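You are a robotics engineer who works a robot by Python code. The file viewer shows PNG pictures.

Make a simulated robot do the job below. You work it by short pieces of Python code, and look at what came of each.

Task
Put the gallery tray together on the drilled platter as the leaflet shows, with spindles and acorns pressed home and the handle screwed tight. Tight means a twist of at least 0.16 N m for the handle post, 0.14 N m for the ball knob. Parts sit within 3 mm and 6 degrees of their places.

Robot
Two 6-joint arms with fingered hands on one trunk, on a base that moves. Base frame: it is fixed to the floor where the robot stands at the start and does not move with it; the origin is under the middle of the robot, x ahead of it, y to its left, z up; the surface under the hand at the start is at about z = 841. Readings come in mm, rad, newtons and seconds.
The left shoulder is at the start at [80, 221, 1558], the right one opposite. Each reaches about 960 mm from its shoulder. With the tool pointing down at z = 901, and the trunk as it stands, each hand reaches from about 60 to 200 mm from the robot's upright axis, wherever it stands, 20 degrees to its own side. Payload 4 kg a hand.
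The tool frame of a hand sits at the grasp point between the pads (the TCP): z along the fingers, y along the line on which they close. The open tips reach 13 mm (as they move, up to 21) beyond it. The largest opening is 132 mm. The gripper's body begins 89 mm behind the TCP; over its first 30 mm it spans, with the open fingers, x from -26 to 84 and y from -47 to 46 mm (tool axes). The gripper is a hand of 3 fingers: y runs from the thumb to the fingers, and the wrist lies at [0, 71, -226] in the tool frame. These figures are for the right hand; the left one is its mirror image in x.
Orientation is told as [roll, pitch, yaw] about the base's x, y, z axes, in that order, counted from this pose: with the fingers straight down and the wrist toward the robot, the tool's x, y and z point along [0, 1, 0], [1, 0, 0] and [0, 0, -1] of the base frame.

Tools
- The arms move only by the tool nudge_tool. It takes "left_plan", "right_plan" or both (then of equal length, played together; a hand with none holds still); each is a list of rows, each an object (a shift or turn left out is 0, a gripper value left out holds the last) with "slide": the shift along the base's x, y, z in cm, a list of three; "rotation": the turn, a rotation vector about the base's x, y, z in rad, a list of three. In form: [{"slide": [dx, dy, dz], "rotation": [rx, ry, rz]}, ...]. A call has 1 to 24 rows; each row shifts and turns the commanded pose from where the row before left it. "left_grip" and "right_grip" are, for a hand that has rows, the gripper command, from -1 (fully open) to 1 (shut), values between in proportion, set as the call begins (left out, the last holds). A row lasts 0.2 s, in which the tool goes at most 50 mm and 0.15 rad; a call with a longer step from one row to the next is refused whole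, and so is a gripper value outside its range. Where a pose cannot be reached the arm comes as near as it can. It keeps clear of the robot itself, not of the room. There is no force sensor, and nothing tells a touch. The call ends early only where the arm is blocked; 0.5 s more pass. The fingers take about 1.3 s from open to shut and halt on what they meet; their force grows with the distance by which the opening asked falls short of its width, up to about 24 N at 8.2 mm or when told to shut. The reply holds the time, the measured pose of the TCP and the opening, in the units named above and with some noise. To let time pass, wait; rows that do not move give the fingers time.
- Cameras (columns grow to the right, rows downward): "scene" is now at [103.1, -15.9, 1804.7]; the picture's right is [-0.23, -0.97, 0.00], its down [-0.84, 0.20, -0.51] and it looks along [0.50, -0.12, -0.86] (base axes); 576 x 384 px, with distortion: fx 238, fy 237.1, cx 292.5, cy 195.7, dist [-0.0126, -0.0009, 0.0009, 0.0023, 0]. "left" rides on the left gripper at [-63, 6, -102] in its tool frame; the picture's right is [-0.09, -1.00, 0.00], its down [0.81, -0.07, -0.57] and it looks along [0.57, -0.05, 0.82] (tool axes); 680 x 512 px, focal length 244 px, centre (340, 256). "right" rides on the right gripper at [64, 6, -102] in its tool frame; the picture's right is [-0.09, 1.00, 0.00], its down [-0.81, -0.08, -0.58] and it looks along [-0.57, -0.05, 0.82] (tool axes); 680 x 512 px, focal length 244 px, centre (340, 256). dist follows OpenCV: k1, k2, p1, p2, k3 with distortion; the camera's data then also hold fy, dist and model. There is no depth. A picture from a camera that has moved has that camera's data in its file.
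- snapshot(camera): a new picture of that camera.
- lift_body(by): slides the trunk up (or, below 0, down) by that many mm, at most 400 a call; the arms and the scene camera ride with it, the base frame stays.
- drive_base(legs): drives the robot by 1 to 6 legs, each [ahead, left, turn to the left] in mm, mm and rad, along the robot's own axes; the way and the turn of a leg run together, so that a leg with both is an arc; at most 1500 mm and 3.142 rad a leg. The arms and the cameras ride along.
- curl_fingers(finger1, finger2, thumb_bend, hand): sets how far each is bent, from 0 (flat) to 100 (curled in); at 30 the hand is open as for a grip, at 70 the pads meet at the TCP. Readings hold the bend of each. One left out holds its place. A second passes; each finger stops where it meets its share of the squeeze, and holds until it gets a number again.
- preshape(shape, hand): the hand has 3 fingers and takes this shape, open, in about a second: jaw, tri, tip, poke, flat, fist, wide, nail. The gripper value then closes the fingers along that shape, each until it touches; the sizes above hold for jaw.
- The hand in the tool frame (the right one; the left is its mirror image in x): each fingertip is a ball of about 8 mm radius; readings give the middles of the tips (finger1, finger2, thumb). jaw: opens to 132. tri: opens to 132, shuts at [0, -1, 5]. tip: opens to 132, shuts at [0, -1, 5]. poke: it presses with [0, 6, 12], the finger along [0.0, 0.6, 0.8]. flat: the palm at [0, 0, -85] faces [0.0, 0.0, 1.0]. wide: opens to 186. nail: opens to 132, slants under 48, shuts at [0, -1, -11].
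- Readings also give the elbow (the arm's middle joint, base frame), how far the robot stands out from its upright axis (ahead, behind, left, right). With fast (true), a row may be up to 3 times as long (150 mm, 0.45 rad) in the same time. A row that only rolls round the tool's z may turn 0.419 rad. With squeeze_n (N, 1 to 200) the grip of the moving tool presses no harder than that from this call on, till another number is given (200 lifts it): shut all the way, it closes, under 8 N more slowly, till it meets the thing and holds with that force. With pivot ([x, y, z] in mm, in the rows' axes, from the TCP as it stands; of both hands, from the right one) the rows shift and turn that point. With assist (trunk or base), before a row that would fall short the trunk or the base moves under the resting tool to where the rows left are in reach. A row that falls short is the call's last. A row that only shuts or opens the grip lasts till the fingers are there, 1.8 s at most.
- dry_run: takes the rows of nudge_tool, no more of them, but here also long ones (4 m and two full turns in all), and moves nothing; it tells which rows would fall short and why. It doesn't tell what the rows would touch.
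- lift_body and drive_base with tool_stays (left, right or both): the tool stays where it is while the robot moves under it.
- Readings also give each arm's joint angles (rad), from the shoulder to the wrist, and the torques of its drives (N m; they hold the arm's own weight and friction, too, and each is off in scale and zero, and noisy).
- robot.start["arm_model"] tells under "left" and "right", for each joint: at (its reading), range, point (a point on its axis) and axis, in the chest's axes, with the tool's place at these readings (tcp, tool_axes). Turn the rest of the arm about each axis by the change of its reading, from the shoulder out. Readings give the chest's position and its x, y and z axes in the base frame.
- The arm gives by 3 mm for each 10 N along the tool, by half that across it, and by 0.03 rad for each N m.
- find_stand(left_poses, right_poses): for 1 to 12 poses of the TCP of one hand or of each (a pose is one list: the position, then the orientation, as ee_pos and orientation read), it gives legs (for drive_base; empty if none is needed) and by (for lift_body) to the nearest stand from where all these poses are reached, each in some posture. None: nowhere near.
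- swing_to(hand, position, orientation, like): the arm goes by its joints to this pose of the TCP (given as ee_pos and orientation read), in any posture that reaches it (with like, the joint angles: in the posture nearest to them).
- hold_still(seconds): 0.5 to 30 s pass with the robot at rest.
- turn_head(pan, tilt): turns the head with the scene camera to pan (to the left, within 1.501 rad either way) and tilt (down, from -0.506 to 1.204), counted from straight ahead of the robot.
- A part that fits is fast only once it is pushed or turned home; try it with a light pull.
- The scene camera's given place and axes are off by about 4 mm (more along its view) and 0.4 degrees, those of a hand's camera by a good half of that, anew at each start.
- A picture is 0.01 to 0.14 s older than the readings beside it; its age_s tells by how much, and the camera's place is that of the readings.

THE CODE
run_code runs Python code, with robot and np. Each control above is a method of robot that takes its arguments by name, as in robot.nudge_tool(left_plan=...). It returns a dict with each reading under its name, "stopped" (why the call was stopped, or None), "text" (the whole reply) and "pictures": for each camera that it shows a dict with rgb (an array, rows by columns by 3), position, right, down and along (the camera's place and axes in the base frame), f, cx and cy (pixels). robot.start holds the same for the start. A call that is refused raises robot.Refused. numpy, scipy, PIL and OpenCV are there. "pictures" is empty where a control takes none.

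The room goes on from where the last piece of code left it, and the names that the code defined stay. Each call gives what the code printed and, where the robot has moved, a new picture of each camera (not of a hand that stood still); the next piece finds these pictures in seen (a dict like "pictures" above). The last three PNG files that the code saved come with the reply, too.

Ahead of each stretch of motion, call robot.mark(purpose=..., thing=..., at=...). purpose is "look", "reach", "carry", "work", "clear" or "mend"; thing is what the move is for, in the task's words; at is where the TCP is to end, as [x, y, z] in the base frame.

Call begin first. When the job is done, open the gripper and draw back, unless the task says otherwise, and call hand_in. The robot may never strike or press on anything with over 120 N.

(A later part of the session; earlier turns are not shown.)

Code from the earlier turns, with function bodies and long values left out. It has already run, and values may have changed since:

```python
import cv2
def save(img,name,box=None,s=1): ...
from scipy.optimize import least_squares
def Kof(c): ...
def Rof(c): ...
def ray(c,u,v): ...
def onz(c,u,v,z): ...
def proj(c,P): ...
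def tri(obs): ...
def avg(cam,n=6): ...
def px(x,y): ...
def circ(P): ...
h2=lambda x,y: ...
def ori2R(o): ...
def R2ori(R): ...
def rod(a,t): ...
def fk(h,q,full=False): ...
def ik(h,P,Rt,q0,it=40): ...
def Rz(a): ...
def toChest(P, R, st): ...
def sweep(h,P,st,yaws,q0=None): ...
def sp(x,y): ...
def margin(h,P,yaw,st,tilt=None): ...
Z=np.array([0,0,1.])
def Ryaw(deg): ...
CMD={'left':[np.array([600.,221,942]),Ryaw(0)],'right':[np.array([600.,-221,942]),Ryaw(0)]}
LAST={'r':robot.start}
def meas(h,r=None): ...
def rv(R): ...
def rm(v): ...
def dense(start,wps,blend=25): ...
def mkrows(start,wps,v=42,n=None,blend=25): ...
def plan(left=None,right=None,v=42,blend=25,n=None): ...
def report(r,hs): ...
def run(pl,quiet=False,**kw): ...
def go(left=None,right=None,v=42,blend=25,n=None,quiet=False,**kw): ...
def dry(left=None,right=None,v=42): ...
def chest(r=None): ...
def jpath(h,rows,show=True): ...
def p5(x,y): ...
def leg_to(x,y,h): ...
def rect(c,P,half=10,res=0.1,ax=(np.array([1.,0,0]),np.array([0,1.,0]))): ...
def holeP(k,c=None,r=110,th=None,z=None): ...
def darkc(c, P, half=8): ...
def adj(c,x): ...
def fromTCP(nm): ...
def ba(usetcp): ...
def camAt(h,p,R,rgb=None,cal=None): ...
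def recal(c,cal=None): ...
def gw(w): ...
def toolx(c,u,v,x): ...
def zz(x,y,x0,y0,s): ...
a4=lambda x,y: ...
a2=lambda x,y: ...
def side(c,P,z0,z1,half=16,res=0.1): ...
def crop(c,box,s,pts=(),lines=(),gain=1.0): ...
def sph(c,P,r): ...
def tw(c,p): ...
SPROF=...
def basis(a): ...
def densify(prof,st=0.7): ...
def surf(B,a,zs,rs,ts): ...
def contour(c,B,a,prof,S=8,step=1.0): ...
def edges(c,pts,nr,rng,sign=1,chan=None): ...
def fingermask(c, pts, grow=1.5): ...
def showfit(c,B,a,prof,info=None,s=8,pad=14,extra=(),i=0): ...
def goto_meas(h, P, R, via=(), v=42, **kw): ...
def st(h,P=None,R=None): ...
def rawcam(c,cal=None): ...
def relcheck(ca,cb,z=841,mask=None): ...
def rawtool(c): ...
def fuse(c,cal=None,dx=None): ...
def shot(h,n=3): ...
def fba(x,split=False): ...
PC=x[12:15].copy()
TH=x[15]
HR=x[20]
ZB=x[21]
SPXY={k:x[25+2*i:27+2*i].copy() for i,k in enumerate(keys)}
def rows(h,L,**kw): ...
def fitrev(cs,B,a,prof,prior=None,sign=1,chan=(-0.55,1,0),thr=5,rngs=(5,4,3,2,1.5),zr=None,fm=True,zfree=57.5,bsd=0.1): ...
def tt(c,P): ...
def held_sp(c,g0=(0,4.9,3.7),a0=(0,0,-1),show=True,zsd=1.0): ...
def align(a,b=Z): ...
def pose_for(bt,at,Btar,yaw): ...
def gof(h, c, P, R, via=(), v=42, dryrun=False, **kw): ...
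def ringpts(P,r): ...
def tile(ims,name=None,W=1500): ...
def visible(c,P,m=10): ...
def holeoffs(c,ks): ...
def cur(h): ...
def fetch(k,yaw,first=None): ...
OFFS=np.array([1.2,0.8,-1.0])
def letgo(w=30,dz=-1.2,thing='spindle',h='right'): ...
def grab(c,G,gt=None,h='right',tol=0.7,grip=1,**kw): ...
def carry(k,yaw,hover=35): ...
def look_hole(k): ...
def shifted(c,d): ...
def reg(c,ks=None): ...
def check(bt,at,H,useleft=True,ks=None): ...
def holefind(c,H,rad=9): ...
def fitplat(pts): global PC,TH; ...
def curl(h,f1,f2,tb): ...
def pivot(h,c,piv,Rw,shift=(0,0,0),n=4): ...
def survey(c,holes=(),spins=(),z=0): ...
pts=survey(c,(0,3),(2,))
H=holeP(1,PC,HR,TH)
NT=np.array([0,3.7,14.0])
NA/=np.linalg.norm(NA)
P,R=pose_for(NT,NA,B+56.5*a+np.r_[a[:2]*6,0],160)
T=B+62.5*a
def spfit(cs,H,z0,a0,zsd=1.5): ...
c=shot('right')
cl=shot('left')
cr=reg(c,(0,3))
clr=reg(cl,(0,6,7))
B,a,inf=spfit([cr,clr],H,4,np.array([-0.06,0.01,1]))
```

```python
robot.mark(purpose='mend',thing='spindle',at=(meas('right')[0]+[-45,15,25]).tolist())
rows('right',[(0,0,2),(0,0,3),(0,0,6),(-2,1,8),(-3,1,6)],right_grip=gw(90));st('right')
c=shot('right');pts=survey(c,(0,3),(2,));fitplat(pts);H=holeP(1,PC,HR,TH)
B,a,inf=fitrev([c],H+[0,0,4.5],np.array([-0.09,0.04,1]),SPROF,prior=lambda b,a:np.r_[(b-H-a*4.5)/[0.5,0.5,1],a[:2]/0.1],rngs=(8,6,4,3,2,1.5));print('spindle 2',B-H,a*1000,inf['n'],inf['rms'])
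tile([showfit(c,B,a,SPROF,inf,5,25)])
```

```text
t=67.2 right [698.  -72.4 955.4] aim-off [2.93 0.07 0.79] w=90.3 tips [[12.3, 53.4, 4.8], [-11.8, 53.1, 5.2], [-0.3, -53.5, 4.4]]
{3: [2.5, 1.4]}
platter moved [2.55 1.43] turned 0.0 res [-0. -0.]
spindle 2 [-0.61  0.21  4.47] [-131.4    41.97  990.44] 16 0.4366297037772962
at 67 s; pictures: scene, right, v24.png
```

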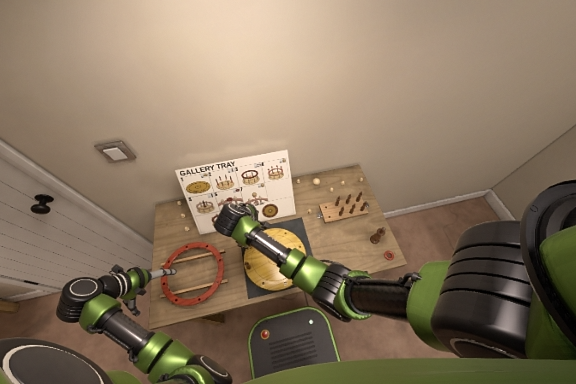

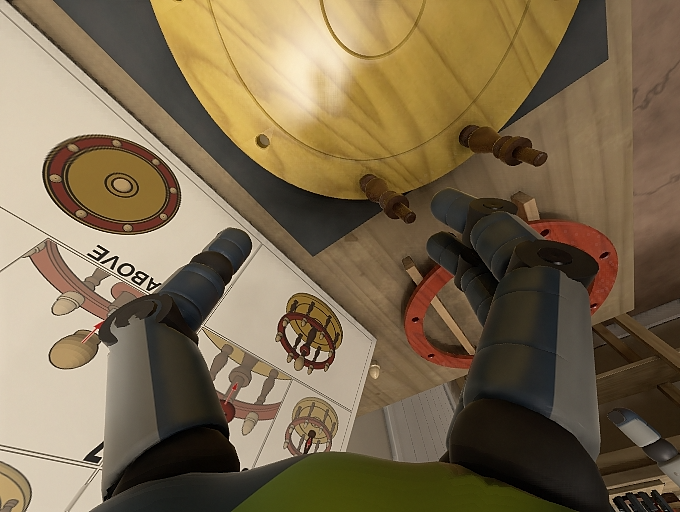

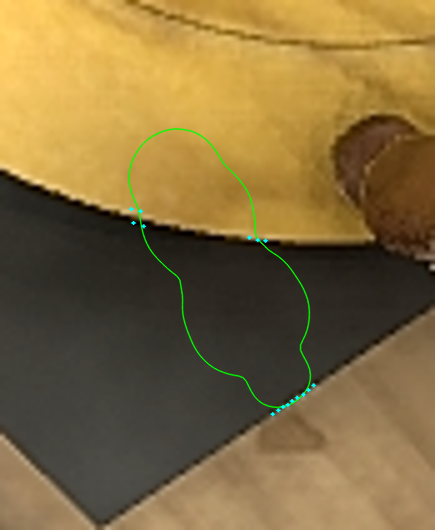

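```python
uv,d=darkc(c,onz(c,263,141,PC[2]));p0=onz(c,*uv,PC[2]);print(p0,d)
b2,a2_,i2=fitrev([c],onz(c,471,137,PC[2]),Z,SPROF,prior=lambda b,a:np.r_[(b[2]-PC[2])/0.2,a[:2]/0.02],rngs=(8,6,4,3,2,1.5));print(b2,a2_*1000,i2['n'],i2['rms'])
B,a,inf=fitrev([c],onz(c,370,185,PC[2]+4),Z,SPROF,prior=lambda b,a:np.r_[(b[2]-PC[2]-4.5)/1.5,a[:2]/0.1],rngs=(8,6,4,3,2,1.5));print(B,a*1000,inf['n'],inf['rms'])
fitplat({0:p0,2:b2});print(PC,np.degrees(TH),'from start',PC[:2]-[642.1,-165.5]);H=holeP(1,PC,HR,TH);print(B-H)
S=avg('scene',3)
tile([showfit(c,B,a,SPROF,inf,5,15),showfit(c,b2,a2_,SPROF,i2,5,15),crop(S,(220,190,340,310),5)])
```

```text
[ 728.1  -120.07  861.16] 9.714832566579636
[589.32 -56.21 861.16] [ -3.12   4.1  999.99] 203 0.2653713705917303
[670.25 -58.06 864.7 ] [-125.62  -30.54  991.61] 114 0.3995996028537938
platter moved [-16.13   4.6 ] turned 7.78 res [ 0.1 -0.1 -0.1  0.1]
[ 626.65 -157.61  861.16] 20.22432903778859 from start [-15.45   7.89]
[-1.75  1.31  3.54]
at 67 s; pictures: v25.png
```

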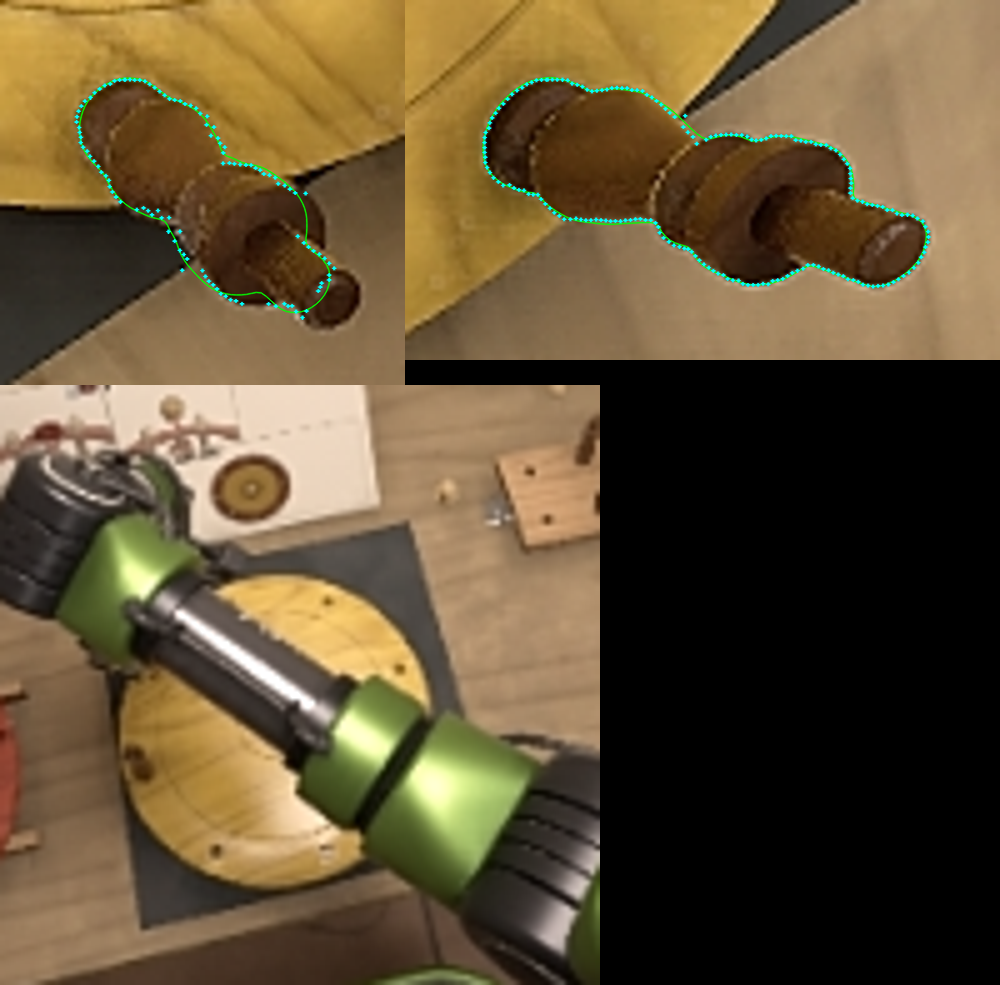

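```python
pts_=contour(c,B,a,SPROF)[0];lo=np.floor(pts_.min(0)).astype(int)-15
T=onz(c,*zz(339,299,lo[0],lo[1],5),PC[2]+4.5+72.5);a0=T-H;a0/=np.linalg.norm(a0);print(a0)
B,a,inf=fitrev([c],H+4.5*a0,a0,SPROF,prior=lambda b,a:np.r_[(b-H-a*4.5)/[0.7,0.7,1.0]],rngs=(3,2,1.5));print(B-H,a*1000,inf['n'],inf['rms'])
i1=showfit(c,B,a,SPROF,inf,5,15)
T=B+73.7*a
TB=np.array([-0.3,-53.5,4.4])   # thumb tip centre
PA=np.array([0,0.2,-1]);PA/=np.linalg.norm(PA)
P,R=pose_for(TB,PA,T+7.5*a+[0,0,5],160);print(P,'finger tips',P+R@[12,53,5],P+R@[-12,53,5],'spindle1 top',holeP(2,PC,HR,TH)+[0,0,73.7])
p0=c['tp']
robot.mark(purpose='work',thing='spindle',at=(P-[0,0,12]).tolist())
gof('right',c,P,R,via=[(0.5*(p0+P)+[0,0,9],rm(0.6*rv(R@c['tR'].T))@c['tR'])],v=25,dryrun=True);st('right',P,R)
c=shot('right')
B,a,inf=fitrev([c],B,a,SPROF,prior=lambda b,aa:np.r_[(b-B)/[1,1,0.5],(aa-a)[:2]/0.02],rngs=(3,2,1.5),zfree=100);print(B-H,a*1000,inf['n'],inf['rms'],'thumb - top',tw(c,TB)-(B+73.7*a))
cl=shot('left')
tile([i1,showfit(c,B,a,SPROF,inf,5,25),side(cl,H,850,960,25,0.16)])
```

```text
[-0.18  0.03  0.98]
[-1.43  0.52  4.71] [-162.44   24.05  986.43] 144 0.30187525794482656
[608.78 -39.53 965.77] finger tips [554.92 -32.69 971.26] [563.13 -10.14 971.26] spindle1 top [589.25 -56.08 934.86]
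t=69.4 right [607.1 -38.3 966.1] aim-off [0.4  1.26 1.04] w=90.9 miss [-1.68  1.23  0.33] rot [-0.  -5.7 -1.9] tips [[12.3, 53.4, 4.8], [-11.8, 53.1, 5.2], [-0.3, -53.5, 4.4]]
[-0.95  1.06  4.84] [-176.48   39.3   983.52] 96 0.32599986836315537 thumb - top [-2.   -0.61 12.2 ]
at 69 s; pictures: scene, right, v26.png
```

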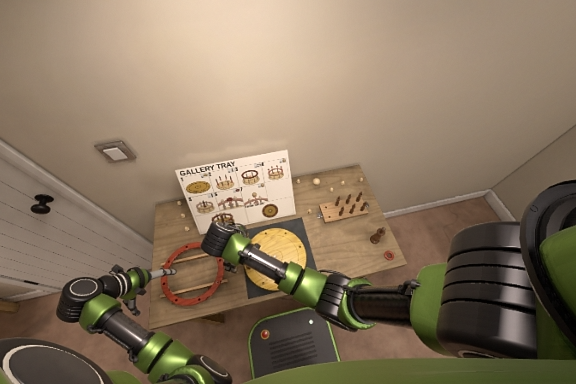

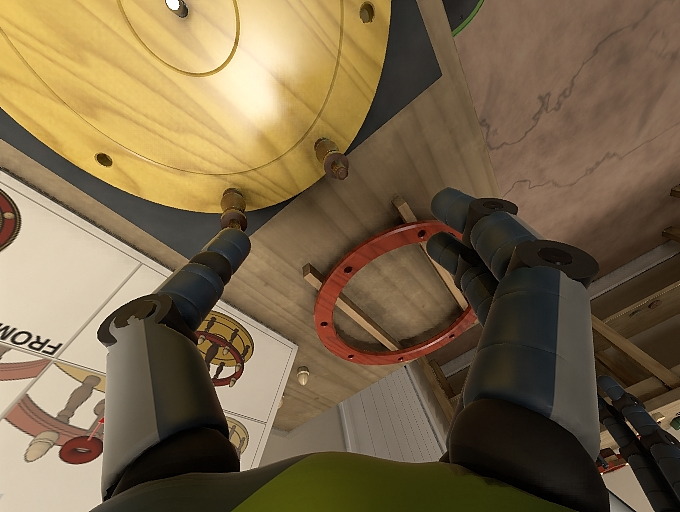

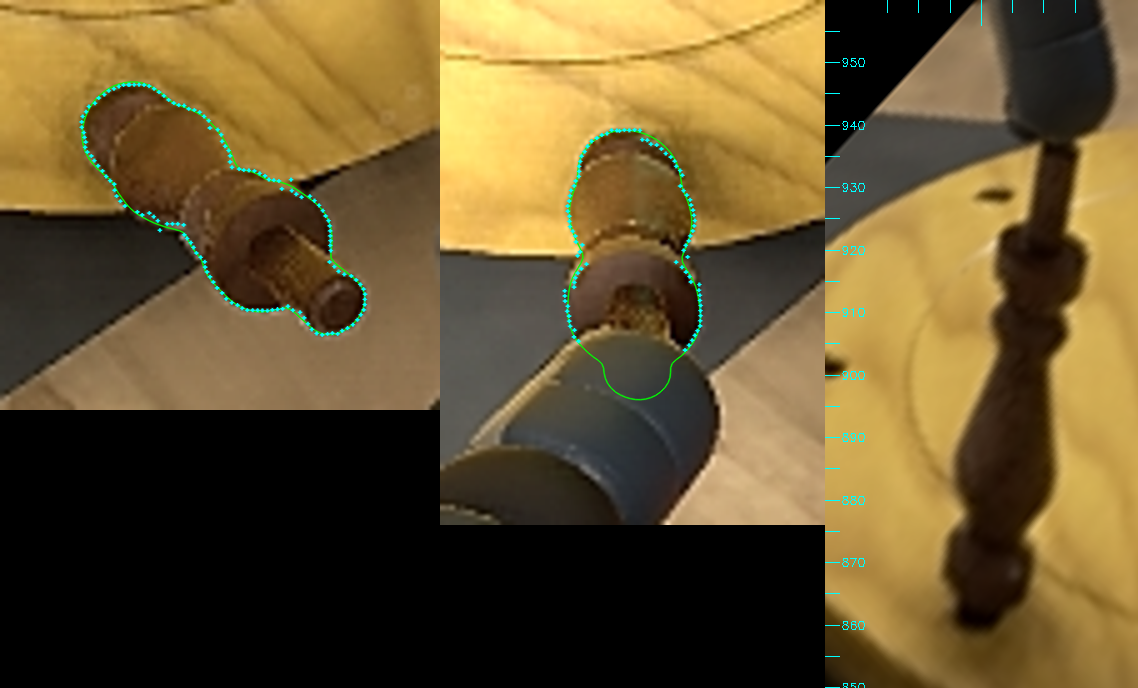

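```python
rows('right',[(0,0.8,-3.5),(0.5,0.2,-2.7),(3,-0.7,-0.2),(4,-0.9,0),(4,-0.9,0),(2.3,-0.5,0)]);st('right')
c=shot('right');cl=shot('left');print(holeoffs(c,(0,3)),holeoffs(cl,(0,6,7)));cr=reg(c,(0,3));clr=reg(cl,(6,7))
B,a,inf=fitrev([cr],H+[0,0,4],np.array([-0.02,0,1]),SPROF,prior=lambda b,a:np.r_[(b-H-a*4)/[0.5,0.5,1.5]],zfree=100);print(B-H,a*1000,inf['n'],inf['rms'],'thumb - top',tw(cr,TB)-(B+73.7*a),LAST['r']['right_joint torques'])
tile([showfit(cr,B,a,SPROF,inf,5,25),side(clr,H,850,960,25,0.16)])
```

```text
t=71.0 right [621.7 -39.1 960.4] aim-off [1.2  2.46 1.74] w=91.4 tips [[12.3, 53.4, 4.8], [-11.8, 53.1, 5.2], [-0.2, -56.5, 3.4]]
{0: array([-0.07,  1.05])} {0: array([ 1.11, -0.49]), 6: array([ 1.19, -1.6 ])}
[ 0.35 -0.1   4.55] [  1.04   5.29 999.99] 114 0.3073266992043756 thumb - top [-1.21  0.99  8.2 ] [1.26, 9.91, -1.84, 2.76, 0.32, -0.13, 0.06]
at 71 s; pictures: scene, right, v27.png
```

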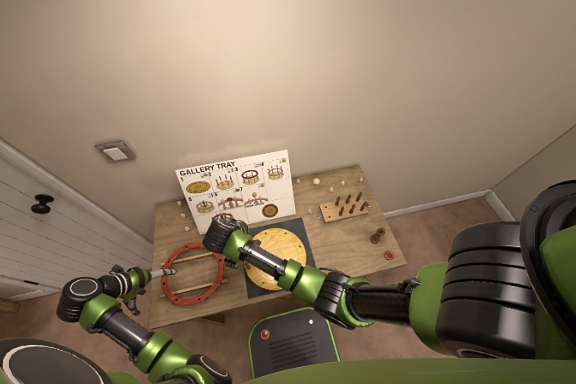

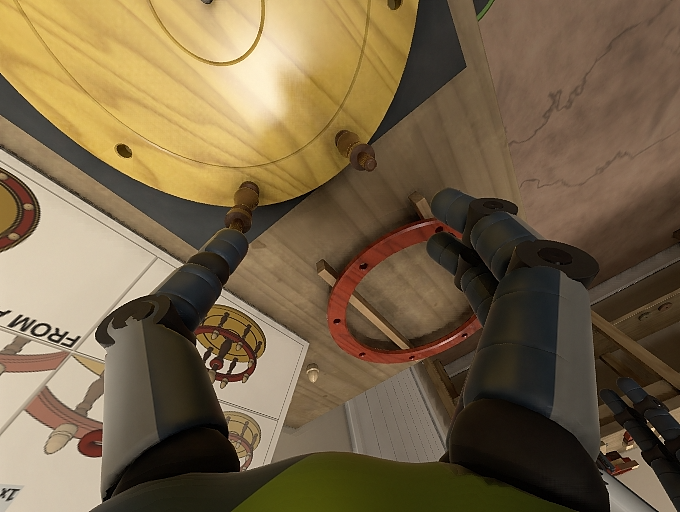

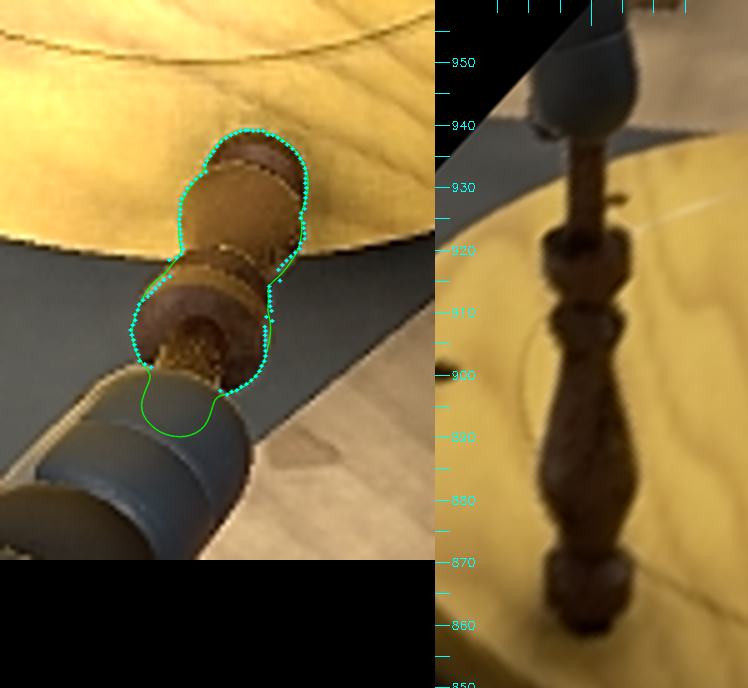

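```python
def thumbstate(z0):
    c=shot('right');cl=shot('left');cr=reg(c,(0,3,4,7));clr=reg(cl,(6,7))
    tb=np.array(LAST['r']['right_fingertips'][2])
    B,a,inf=fitrev([cr],H+[0,0,z0],Z,SPROF,prior=lambda b,a:np.r_[(b-H-a*z0)/[0.4,0.4,2.5]],zfree=100);print(B-H,a[:2]*1000,inf['n'],round(inf['rms'],2),'thumb - top',tw(cr,tb)-(B+73.7*a),'thumb z',tw(cr,tb)[2].round(1),LAST['r']['right_joint torques'][1:4:2])
    return [showfit(cr,B,a,SPROF,inf,4,15),side(clr,H,850,960,20,0.2)]
rows('right',[(-0.5,-0.2,-2),(-0.6,-0.1,-2),(0,0,-1)]);st('right');tile(thumbstate(2.5))
```

```text
t=72.0 right [621.5 -39.1 958.6] aim-off [2.1  2.76 4.94] w=88.9 tips [[12.3, 53.4, 4.8], [-11.8, 53.1, 5.2], [-0.4, -54.9, 4.0]]
[ 0.48 -0.3   3.97] [-19.19  16.89] 115 0.32 thumb - top [2.38 0.63 6.67] thumb z 945.5 [5.52, 1.03]
at 72 s; pictures: scene, v28.png
```

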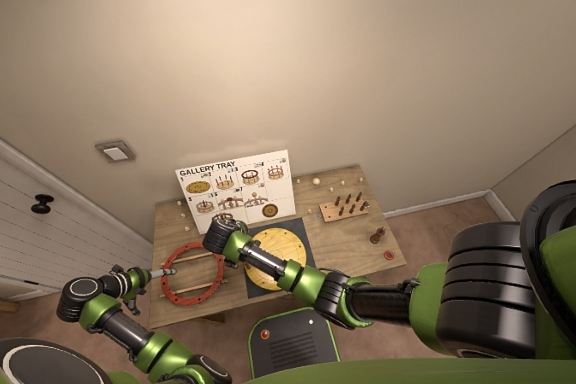

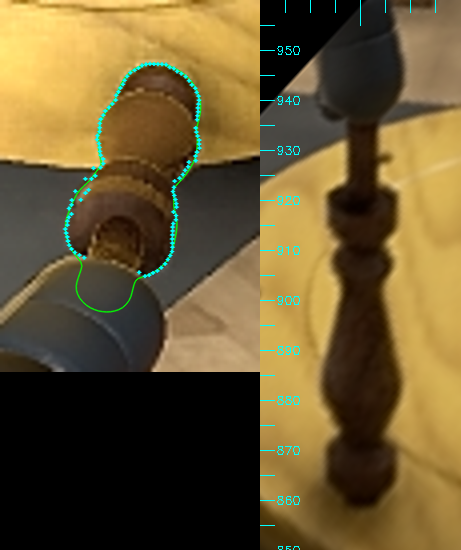

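```python
rows('right',[(0.5,-0.8,-2),(0.3,-0.6,-2),(0,0,-0.5)]);st('right');tile(thumbstate(1))
```

```text
t=72.8 right [622.6 -40.2 955.8] aim-off [2.4  3.06 6.64] w=88.6 tips [[12.3, 53.4, 4.8], [-11.8, 53.1, 5.2], [-0.4, -54.9, 4.0]]
[ 0.16 -0.18  0.82] [-12.7   3.9] 111 0.29 thumb - top [2.47 0.41 6.91] thumb z 942.6 [7.23, 1.94]
at 73 s; pictures: scene, right, v29.png
```

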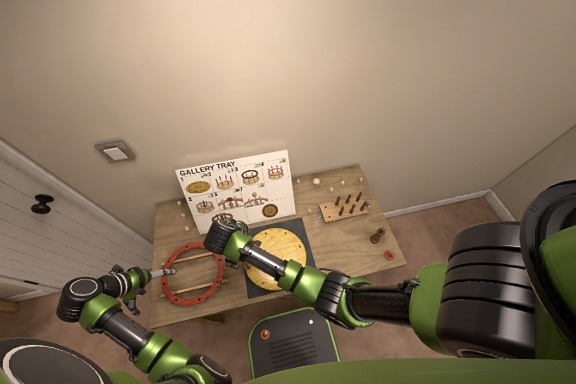

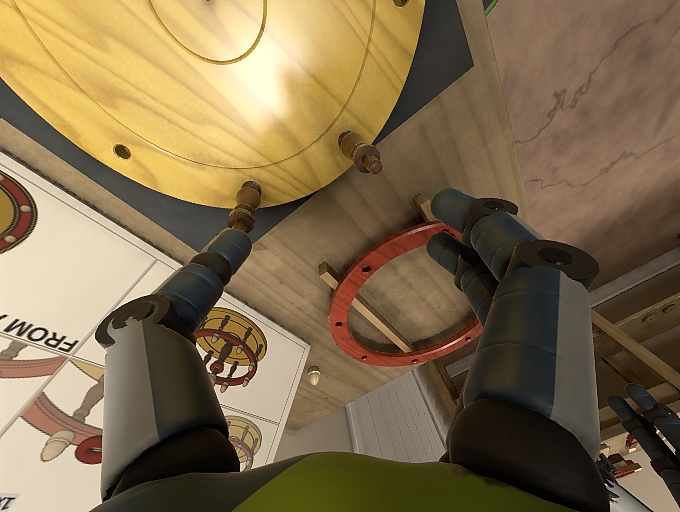

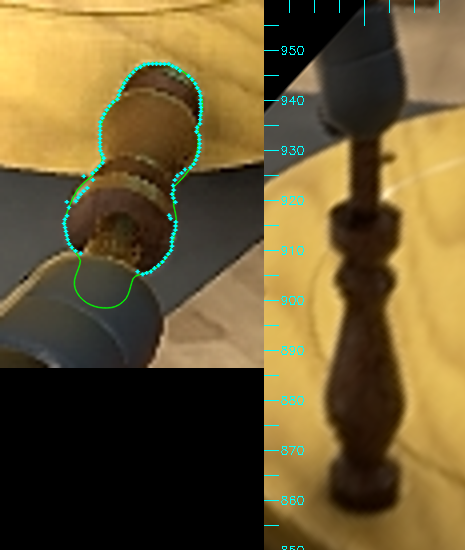

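```python
rows('right',[(0,-0.4,-2),(0,-0.2,-1.2)]);st('right');tile(thumbstate(0))
```

```text
t=73.3 right [625.  -40.3 956.1] aim-off [ 4.8   3.56 10.14] w=89.8 tips [[12.3, 53.4, 4.8], [-11.8, 53.1, 5.2], [-0.4, -54.9, 4.0]]
[ 0.12 -0.06  0.46] [ 5.88 -2.79] 115 0.32 thumb - top [1.57 0.27 7.67] thumb z 943.0 [3.87, -0.11]
at 73 s; pictures: scene, v30.png
```

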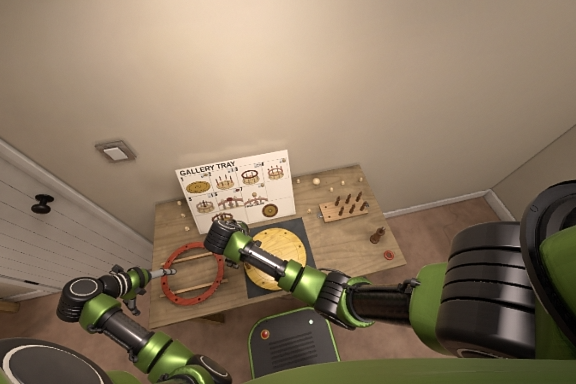

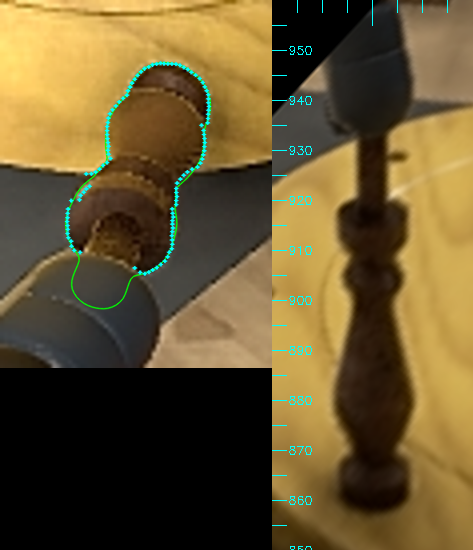

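```python
DONE=[2,1]
GT=np.array([0,4.2,5.3]);AT=np.array([0,0.075,-1]);AT/=np.linalg.norm(AT)
def fetch(k,yaw,zup=975,**kw):
    P,R=pose_for(GT,AT,np.r_[SPXY[k],ZB+54],yaw)
    robot.mark(purpose='reach',thing='spindle',at=P.tolist())
    p0=CMD['right'][0]+OFFS;base={'tp':p0,'tR':CMD['right'][1]}
    via=([(np.r_[p0[:2],zup],CMD['right'][1])] if p0[2]<zup-8 else [])+[(np.r_[P[:2],972.],R)]
    gof('right',base,P,R,via=via,dryrun=True,**kw)
    st('right',P,R)
    c=shot('right');B,a,inf=fitrev(c,np.r_[SPXY[k],ZB],Z,SPROF,prior=lambda b,a:np.r_[(b[2]-ZB)/0.3,a[:2]/0.003])
    G=B+54*a;print('collar in tool',tt(c,G),'vs grid',B[:2]-SPXY[k],'n',inf['n'],round(inf['rms'],2))
    return c,G,R,showfit(c,B,a,SPROF,inf,4,30)
OFFS=np.array([0.9,1.0,-1.0])
robot.mark(purpose='clear',thing='spindle',at=(meas('right')[0]+[0,0,25]).tolist())
rows('right',[(1.5,1,6),(1,0.7,12),(5,-8,12)])
c,G,Rg,im=fetch('f2',160,right_grip=gw(30))
grab(c,G,squeeze_n=200)
c=shot('right');B,a,inf=held_sp(c,GT,AT,zsd=0.6)
tile([im,showfit(c,B,a,SPROF,inf,5,20)])
```

```text
t=77.6 right [ 807.5 -447.5  913.2] aim-off [-0.31 -0.14 -2.24] w=28.2 miss [-1.21 -1.14 -1.24] rot [-1.1  2.7 -0.4] tips [[11.7, 22.5, 4.6], [-11.6, 22.9, 6.4], [-0.4, -23.6, 4.2]]
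collar in tool [-0.05  4.53  4.64] vs grid [-0.73 -0.56] n 176 0.22
t=80.2 right [ 808.5 -446.4  913.5] aim-off [ 0.69  0.96 -1.94] w=3.6 tips [[11.9, 11.8, 4.6], [-11.8, 0.1, 1.0], [-0.4, -6.5, 1.2]]
collar in tool [0.48 4.37 5.86] axis(tool,mrad) [35.64 63.64] axis(world) [  1.03 -33.8 ] base [ 804.5  -443.35  855.06] n 76 rms 0.38
at 80 s; pictures: scene, right, v31.png
```

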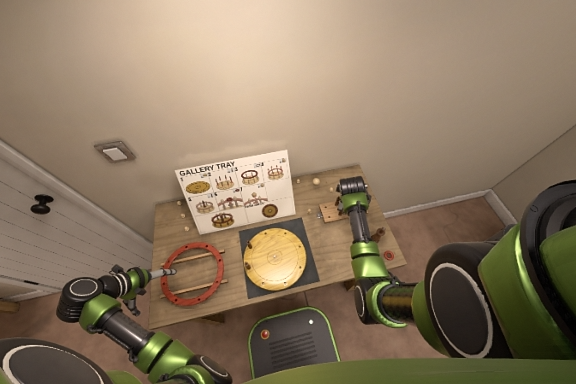

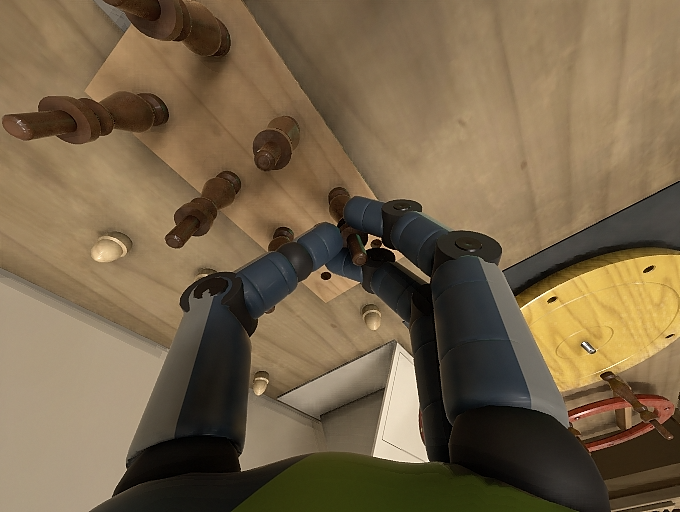

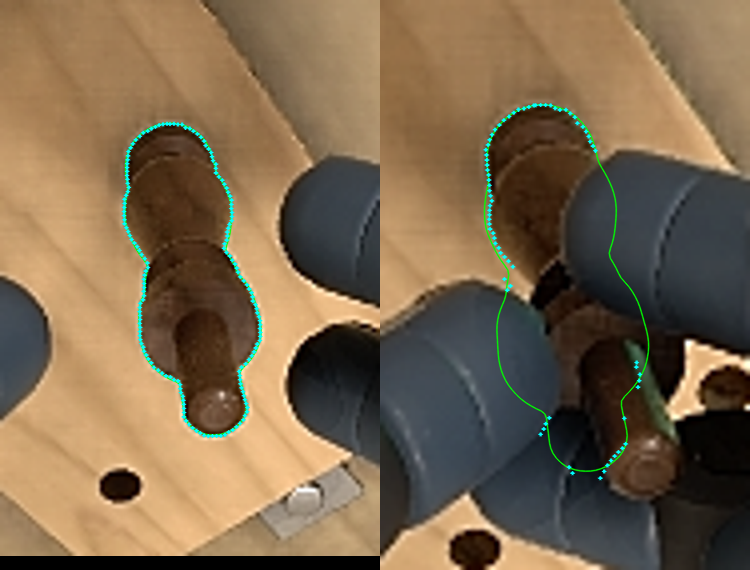

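```python
robot.mark(purpose='carry',thing='spindle',at=holeP(3,PC,HR,TH,z=925).tolist())
rows('right',[(0,0,0),(0,0,4),(0,0,9),(0,0,14),(0,0,12)],squeeze_n=10);st('right')
c=shot('right');B,a,inf=held_sp(c,np.array([0.5,8,4.5]),[0,0.13,-1],zsd=0.8)
tile([showfit(c,B,a,SPROF,inf,6,20)])
```

```text
t=81.9 right [ 809.1 -446.1  953. ] aim-off [ 1.29  1.26 -1.44] w=1.8 tips [[12.1, 12.9, 6.2], [-11.4, 0.7, 1.7], [0.1, -7.4, 1.5]]
collar in tool [-0.01  7.96  4.13] axis(tool,mrad) [58.94 97.36] axis(world) [-40.23 -45.29] base [ 803.92 -441.37  895.89] n 92 rms 0.31
at 82 s; pictures: scene, right, v32.png
```

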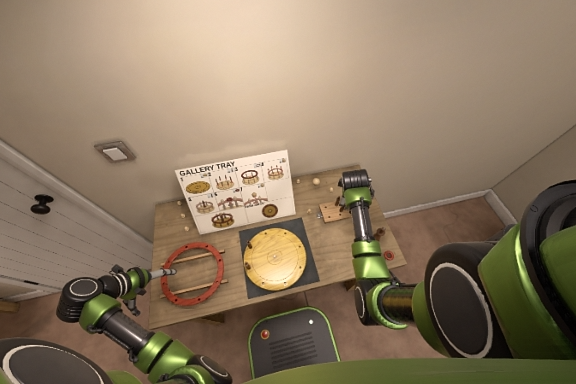

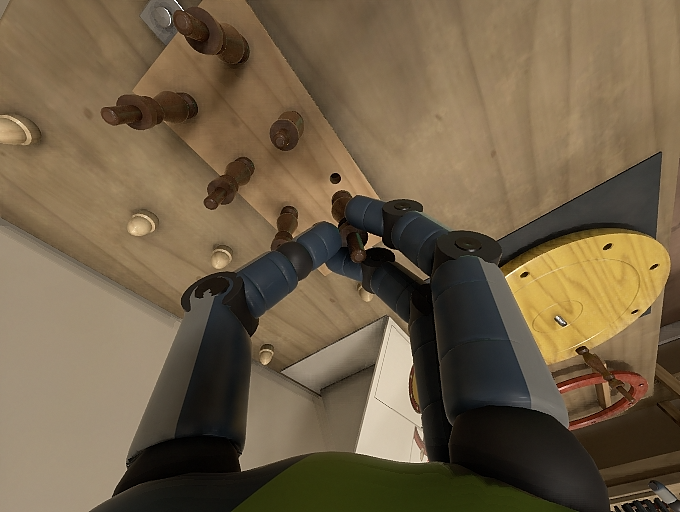

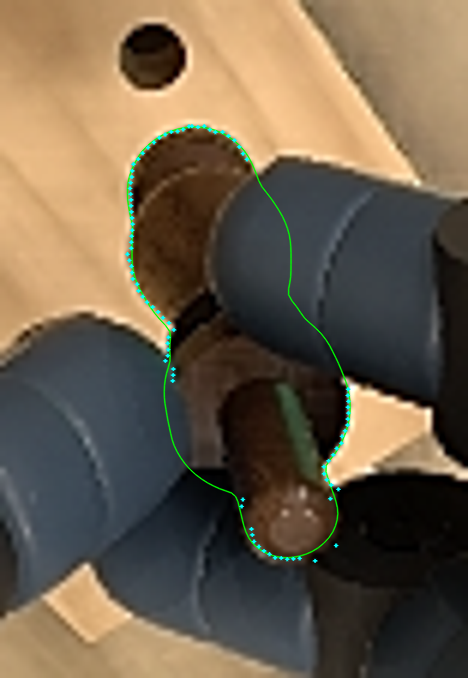

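```python
def carry_to(c,bt,at,k,yaw,hover=33,via=()):
    H=holeP(k,PC,HR,TH);P,R=pose_for(bt,at,H+[0,0,hover],yaw)
    robot.mark(purpose='carry',thing='spindle',at=(P-[0,0,hover-5]).tolist())
    base={'tp':CMD['right'][0]+OFFS,'tR':CMD['right'][1]}
    gof('right',base,P,R,via=via,dryrun=True);st('right',P,R)
def at_hole(k,bt,at):
    H=holeP(k,PC,HR,TH);c=shot('right')
    pts=survey(c,[j for j in range(8) if j not in DONE and j!=k],[j for j in DONE if (j-k)%8 in (1,7)])
    o=np.mean([(v-holeP(j,PC,HR,TH)) for j,v in pts.items()],0);o[2]=0
    uv,d=darkc(c,H+o,7);own=onz(c,*uv,H[2])-H;print('mean offset',o[:2],'own hole',own[:2],round(d,1))
    if 8.5<d<9.8 and np.linalg.norm(own-o)<1.3: o=0.5*(o+own)
    cr=shifted(c,-o);G0=bt+54*at
    B,a,inf=fitrev(cr,tw(cr,bt),cr['tR']@at,SPROF,prior=lambda b,a:(tt(cr,b+54*a)-G0)/[0.4,0.7,0.4])
    print('collar',tt(cr,B+54*a),'axis tool',(cr['tR'].T@a*1000)[:2],'world',a[:2]*1000,'tip-hole',B-10*a-H,'| earlier pose',tw(cr,bt-10*at)-H,'n',inf['n'],round(inf['rms'],2))
    return cr,B,a,H,showfit(cr,B,a,SPROF,inf,5,22,[proj(cr,ringpts(H,4.5))])
bt,at=tt(c,B),c['tR'].T@a
carry_to(c,bt,at,3,170)
cr,B,a,H,im=at_hole(3,bt,at);tile([im])
```

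```text
t=84.8 right [ 535.5 -112.1  951.7] aim-off [-0.25  2.4  -0.78] w=3.7 miss [-1.15  1.4   0.22] rot [-5.3 -2.6  1.3] tips [[11.8, 12.3, 6.2], [-12.2, 0.0, 0.9], [0.1, -6.7, 2.3]]
{0: [-0.3, 1.0], 4: [0.1, 0.6], 7: [-0.3, 1.2]}
mean offset [-0.15  0.95] own hole [0.02 2.4 ] 11.0
collar [-0.46  8.04  3.89] axis tool [105.55 119.28] world [-31.79 -37.36] tip-hole [ 1.58  2.15 22.89] | earlier pose [-0.36 -1.03 22.59] n 79 0.33
at 85 s; pictures: scene, right, v33.png
```

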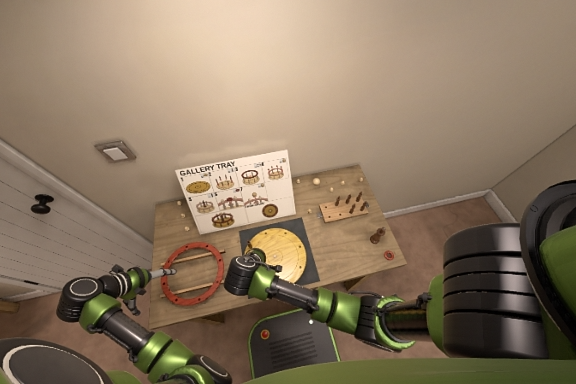

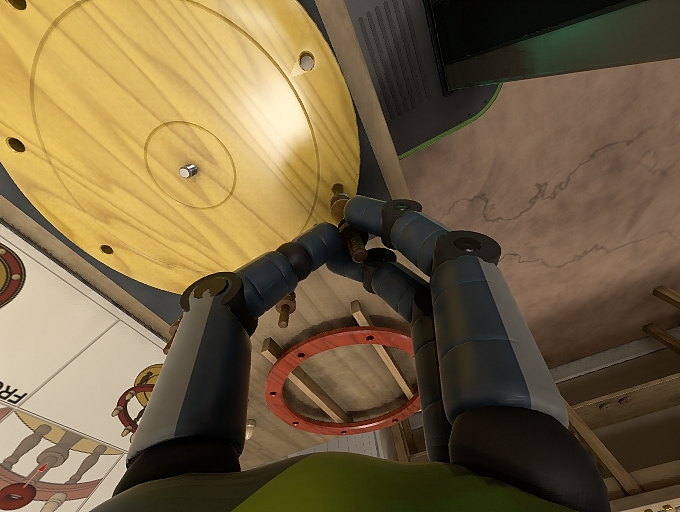

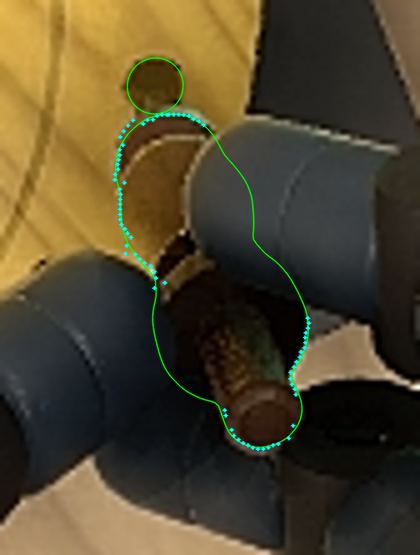

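```python
cprev=c
box=(322,176,372,270)
ct=contour(cr,tw(cr,bt),cr['tR']@at,SPROF)[0]
tile([crop(cprev,box,10,gain=1.4),crop(cr,box,10,gain=1.4),crop(cr,box,10,lines=[ct],gain=1.4)])
```

```text
at 85 s; pictures: v34.png
```

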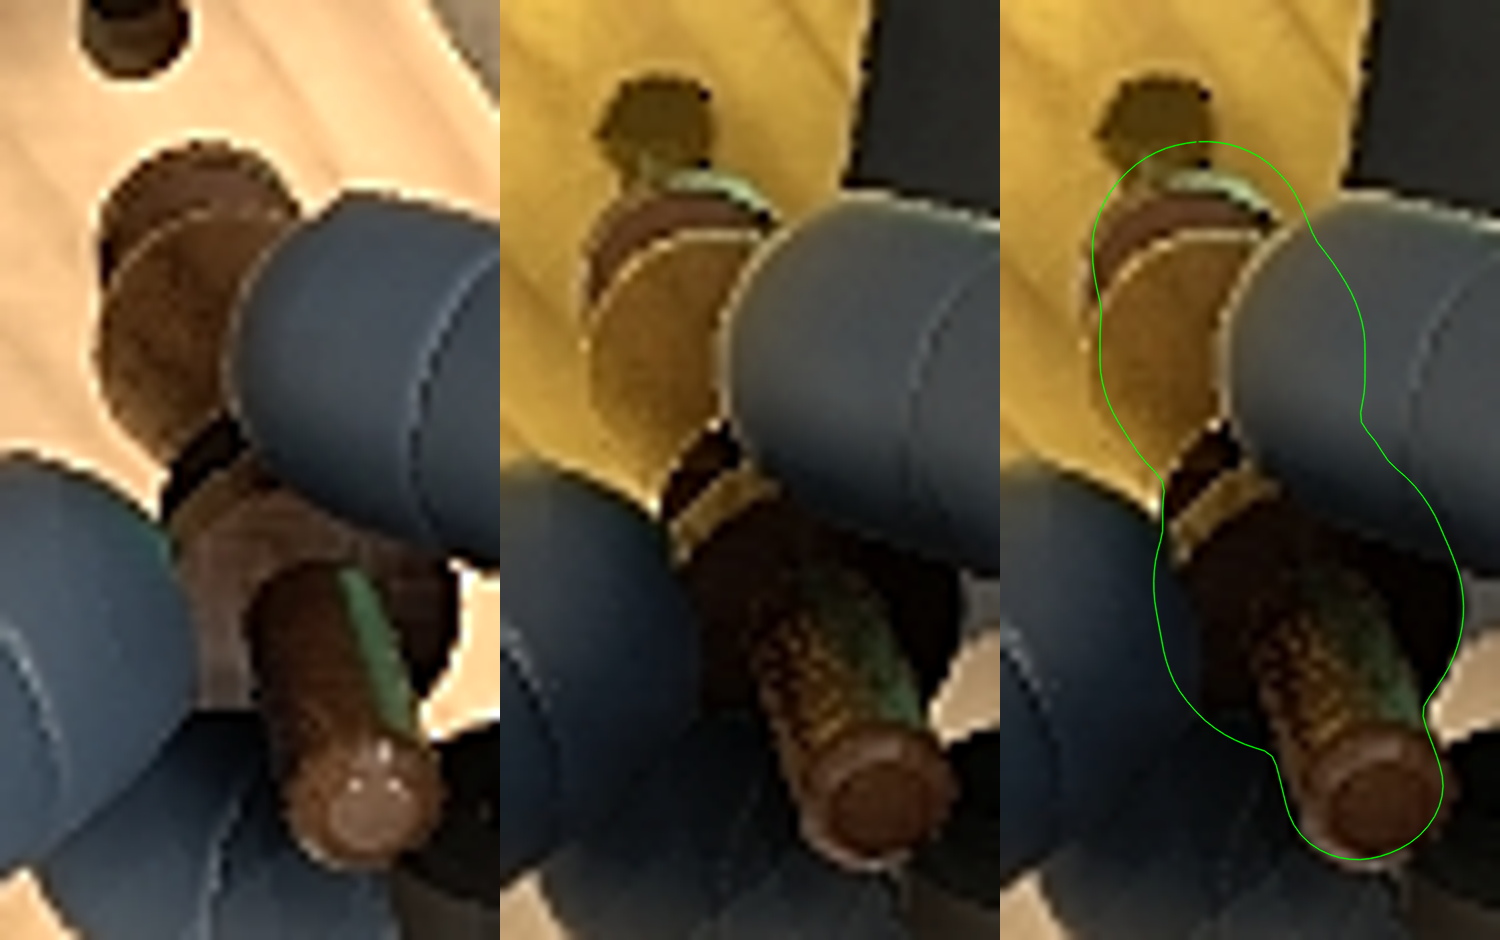

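```python
PBELLY=SPROF[3:];PFOOT=SPROF[1:]
def fit2(c,B,a,prior):
    B=np.array(B,float);a=np.array(a,float);LUM=(0.3,0.55,0.15)
    for it,rng in enumerate((4,3,2,1.2,1.0,1.0)):
        D=[]
        def add(prof,sel,sign,chan,thr,w):
            pts,nr,zs,rs,ts=contour(c,B,a,prof);s,g=edges(c,pts,nr,rng,sign,chan)
            ok=(g>thr)&sel(pts,nr,zs)&~(fingermask(c,pts,0.7)&(zs<57.5));D.append(((pts+s[:,None]*nr)[ok],nr[ok],zs[ok],rs[ok],ts[ok],w))
        poly=contour(c,B,a,SPROF[:3])[0].astype(np.float32)
        infoot=lambda pts:np.array([cv2.pointPolygonTest(poly,(float(p[0]),float(p[1])),True)>1.5 for p in pts])
        add(PBELLY,lambda p,n,z:(z<30)&infoot(p),-1,LUM,5,1.0)
        add(SPROF,lambda p,n,z:(z>9),1,(-0.55,1,0),5,1.0)
        if it>=3:
            add(PFOOT,lambda p,n,z:(z<4.5),1,LUM,8,0.7)
            add(SPROF,lambda p,n,z:(z<4.5),1,LUM,8,0.7)
        def pose(x):
            aa=a+np.array([x[3],x[4],0])/50;return B+x[:3],aa/np.linalg.norm(aa)
        def f(x):
            b,aa=pose(x);sc=0.6 if rng<=2 else 1.5
            e=np.concatenate([(((proj(c,surf(b,aa,zs,rs,ts))-E)*nr).sum(1))*w for E,nr,zs,rs,ts,w in D if len(E)])/sc
            return np.r_[np.sign(e)*np.sqrt(np.log1p(2*e*e)/2),prior(b,aa)]
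        so=least_squares(f,np.zeros(5));B,a=pose(so.x)
    n=sum(len(d[0]) for d in D)
    return B,a,dict(n=n,ns=[len(d[0]) for d in D],rms=float(np.sqrt(np.mean(so.fun[:n]**2))*0.6),E=[np.vstack([d[0] for d in D])])
G0=bt+54*at;ims=[]
for cc in (cprev,cr):
    B,a,inf=fit2(cc,tw(cc,bt),cc['tR']@at,lambda b,a:(tt(cc,b+54*a)-G0)/[0.4,0.7,0.4])
    print('collar',tt(cc,B+54*a),'axis tool',(cc['tR'].T@a*1000)[:2],'world',a[:2]*1000,'tip-hole',B-10*a-H,inf['ns'],inf['rms']);ims.append(showfit(cc,B,a,SPROF,inf,8,8))
tile(ims)
```

```text
collar [0.01 7.98 4.21] axis tool [52.11 98.79] world [-39.21 -38.38] tip-hole [ 275.81 -329.11   24.64] [16, 59, 29, 32] 0.28368764249967715
collar [-0.21  8.08  4.04] axis tool [ 83.95 124.32] world [-32.95 -15.17] tip-hole [ 1.56  0.49 22.72] [17, 54, 28, 26] 0.29649922414605645
at 85 s; pictures: v35.png
```

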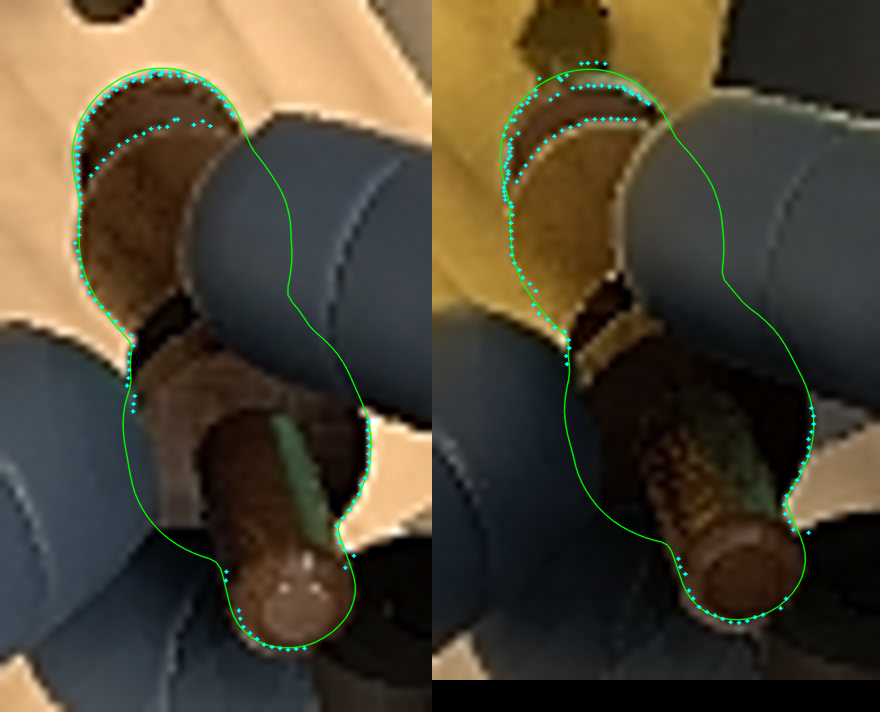

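```python
def start_in(cr,B,a,H,zend=4.5):
    bt,at=tt(cr,B),cr['tR'].T@a
    R=align(a)@cr['tR'];P=lambda z:H+[0,0,z]-R@bt
    dp=CMD['right'][0]-cr['tp'];dR=CMD['right'][1]@cr['tR'].T
    r1=mkrows(CMD['right'],[(P(15)+dp,dR@R)],n=2)
    d=15-zend
    r2=[{'slide':[0,0,-d*f/10],'rotation':[0,0,0]} for f in (0.35,0.3,0.22,0.13)]
    run({'right_plan':r1+r2},True);st('right',P(zend));print('torques',LAST['r']['right_joint torques'][1:4:2])
    c=shot('right');c2=reg(c);G0=bt+54*at
    B,a,inf=fit2(c2,tw(c2,bt),c2['tR']@at,lambda b,a:(tt(c2,b+54*a)-G0)/[0.4,0.7,0.6])
    print('collar',tt(c2,B+54*a),'axis tool',(c2['tR'].T@a*1000)[:2],'world',a[:2]*1000,'base-hole',B-H,inf['ns'],round(inf['rms'],2))
    return c2,B,a,showfit(c2,B,a,SPROF,inf,5,22,[proj(c2,ringpts(H,4.5))])
print(LAST['r']['right_joint torques'][1:4:2])
c2,B,a,im=start_in(cr,B,a,H);tile([im])
```

```text
[9.44, 5.21]
t=86.3 right [ 537.6 -111.3  926. ] aim-off [1.2  2.67 1.95] w=3.7 miss [0.78 2.34 3.34] tips [[11.8, 12.3, 6.2], [-12.2, 0.0, 0.9], [0.1, -6.7, 2.3]]
torques [8.14, 4.17]
collar [-0.37  8.08  3.83] axis tool [ 54.66 116.76] world [13.1  22.35] base-hole [ 0.26 -0.06  7.42] [18, 58, 28, 33] 0.28
at 86 s; pictures: scene, right, v36.png
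```

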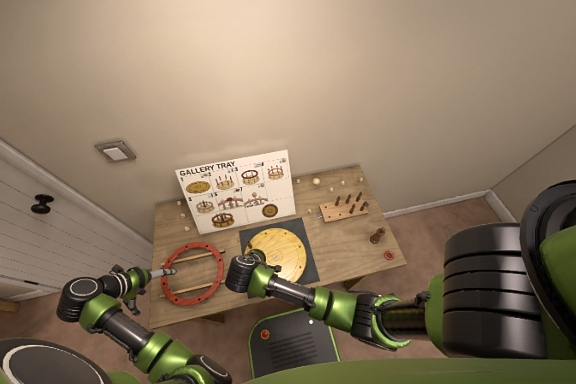

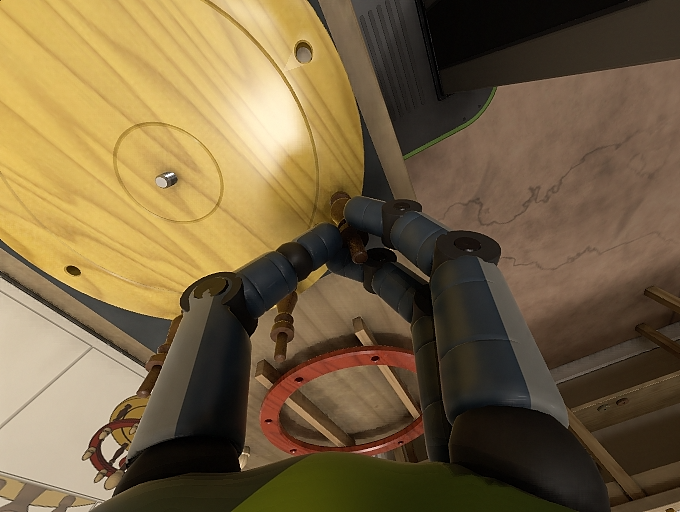

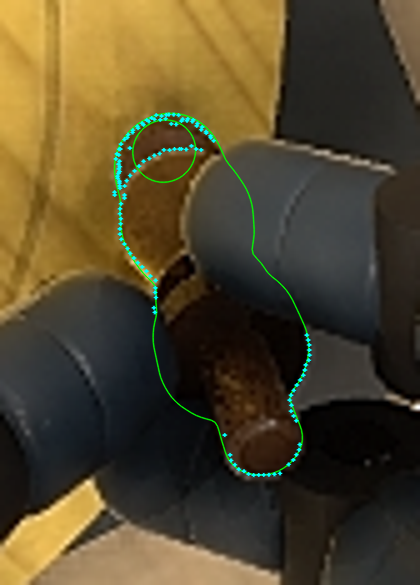

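```python
def recheck(c2,B,a,H):
    bt,at=tt(c2,B),c2['tR'].T@a
    c=shot('right');c2=reg(c);G0=bt+54*at
    B,a,inf=fit2(c2,tw(c2,bt),c2['tR']@at,lambda b,a:(tt(c2,b+54*a)-G0)/[0.4,0.7,0.6])
    print('collar',tt(c2,B+54*a),'axis tool',(c2['tR'].T@a*1000)[:2],'world',a[:2]*1000,'base-hole',B-H,inf['ns'],round(inf['rms'],2),LAST['r']['right_joint torques'][1:4:2])
    return c2,B,a,showfit(c2,B,a,SPROF,inf,5,22,[proj(c2,ringpts(H,4.5))])
rows('right',[(-0.7,-1.4,-1.5),(-0.2,-0.4,-1.3)]);st('right')
c2,B,a,im=recheck(c2,B,a,H);tile([im])
```

```text
t=87.0 right [ 538.3 -113.1  922.6] aim-off [2.8  2.67 1.35] w=3.8 tips [[11.8, 12.3, 6.2], [-12.2, 0.0, 0.9], [0.1, -6.7, 2.3]]
collar [-0.46  8.22  3.69] axis tool [ 67.5  117.58] world [10.12  9.41] base-hole [ 0.89 -0.17  5.33] [17, 50, 28, 29] 0.3 [6.65, 4.55]
at 87 s; pictures: scene, v37.png
```

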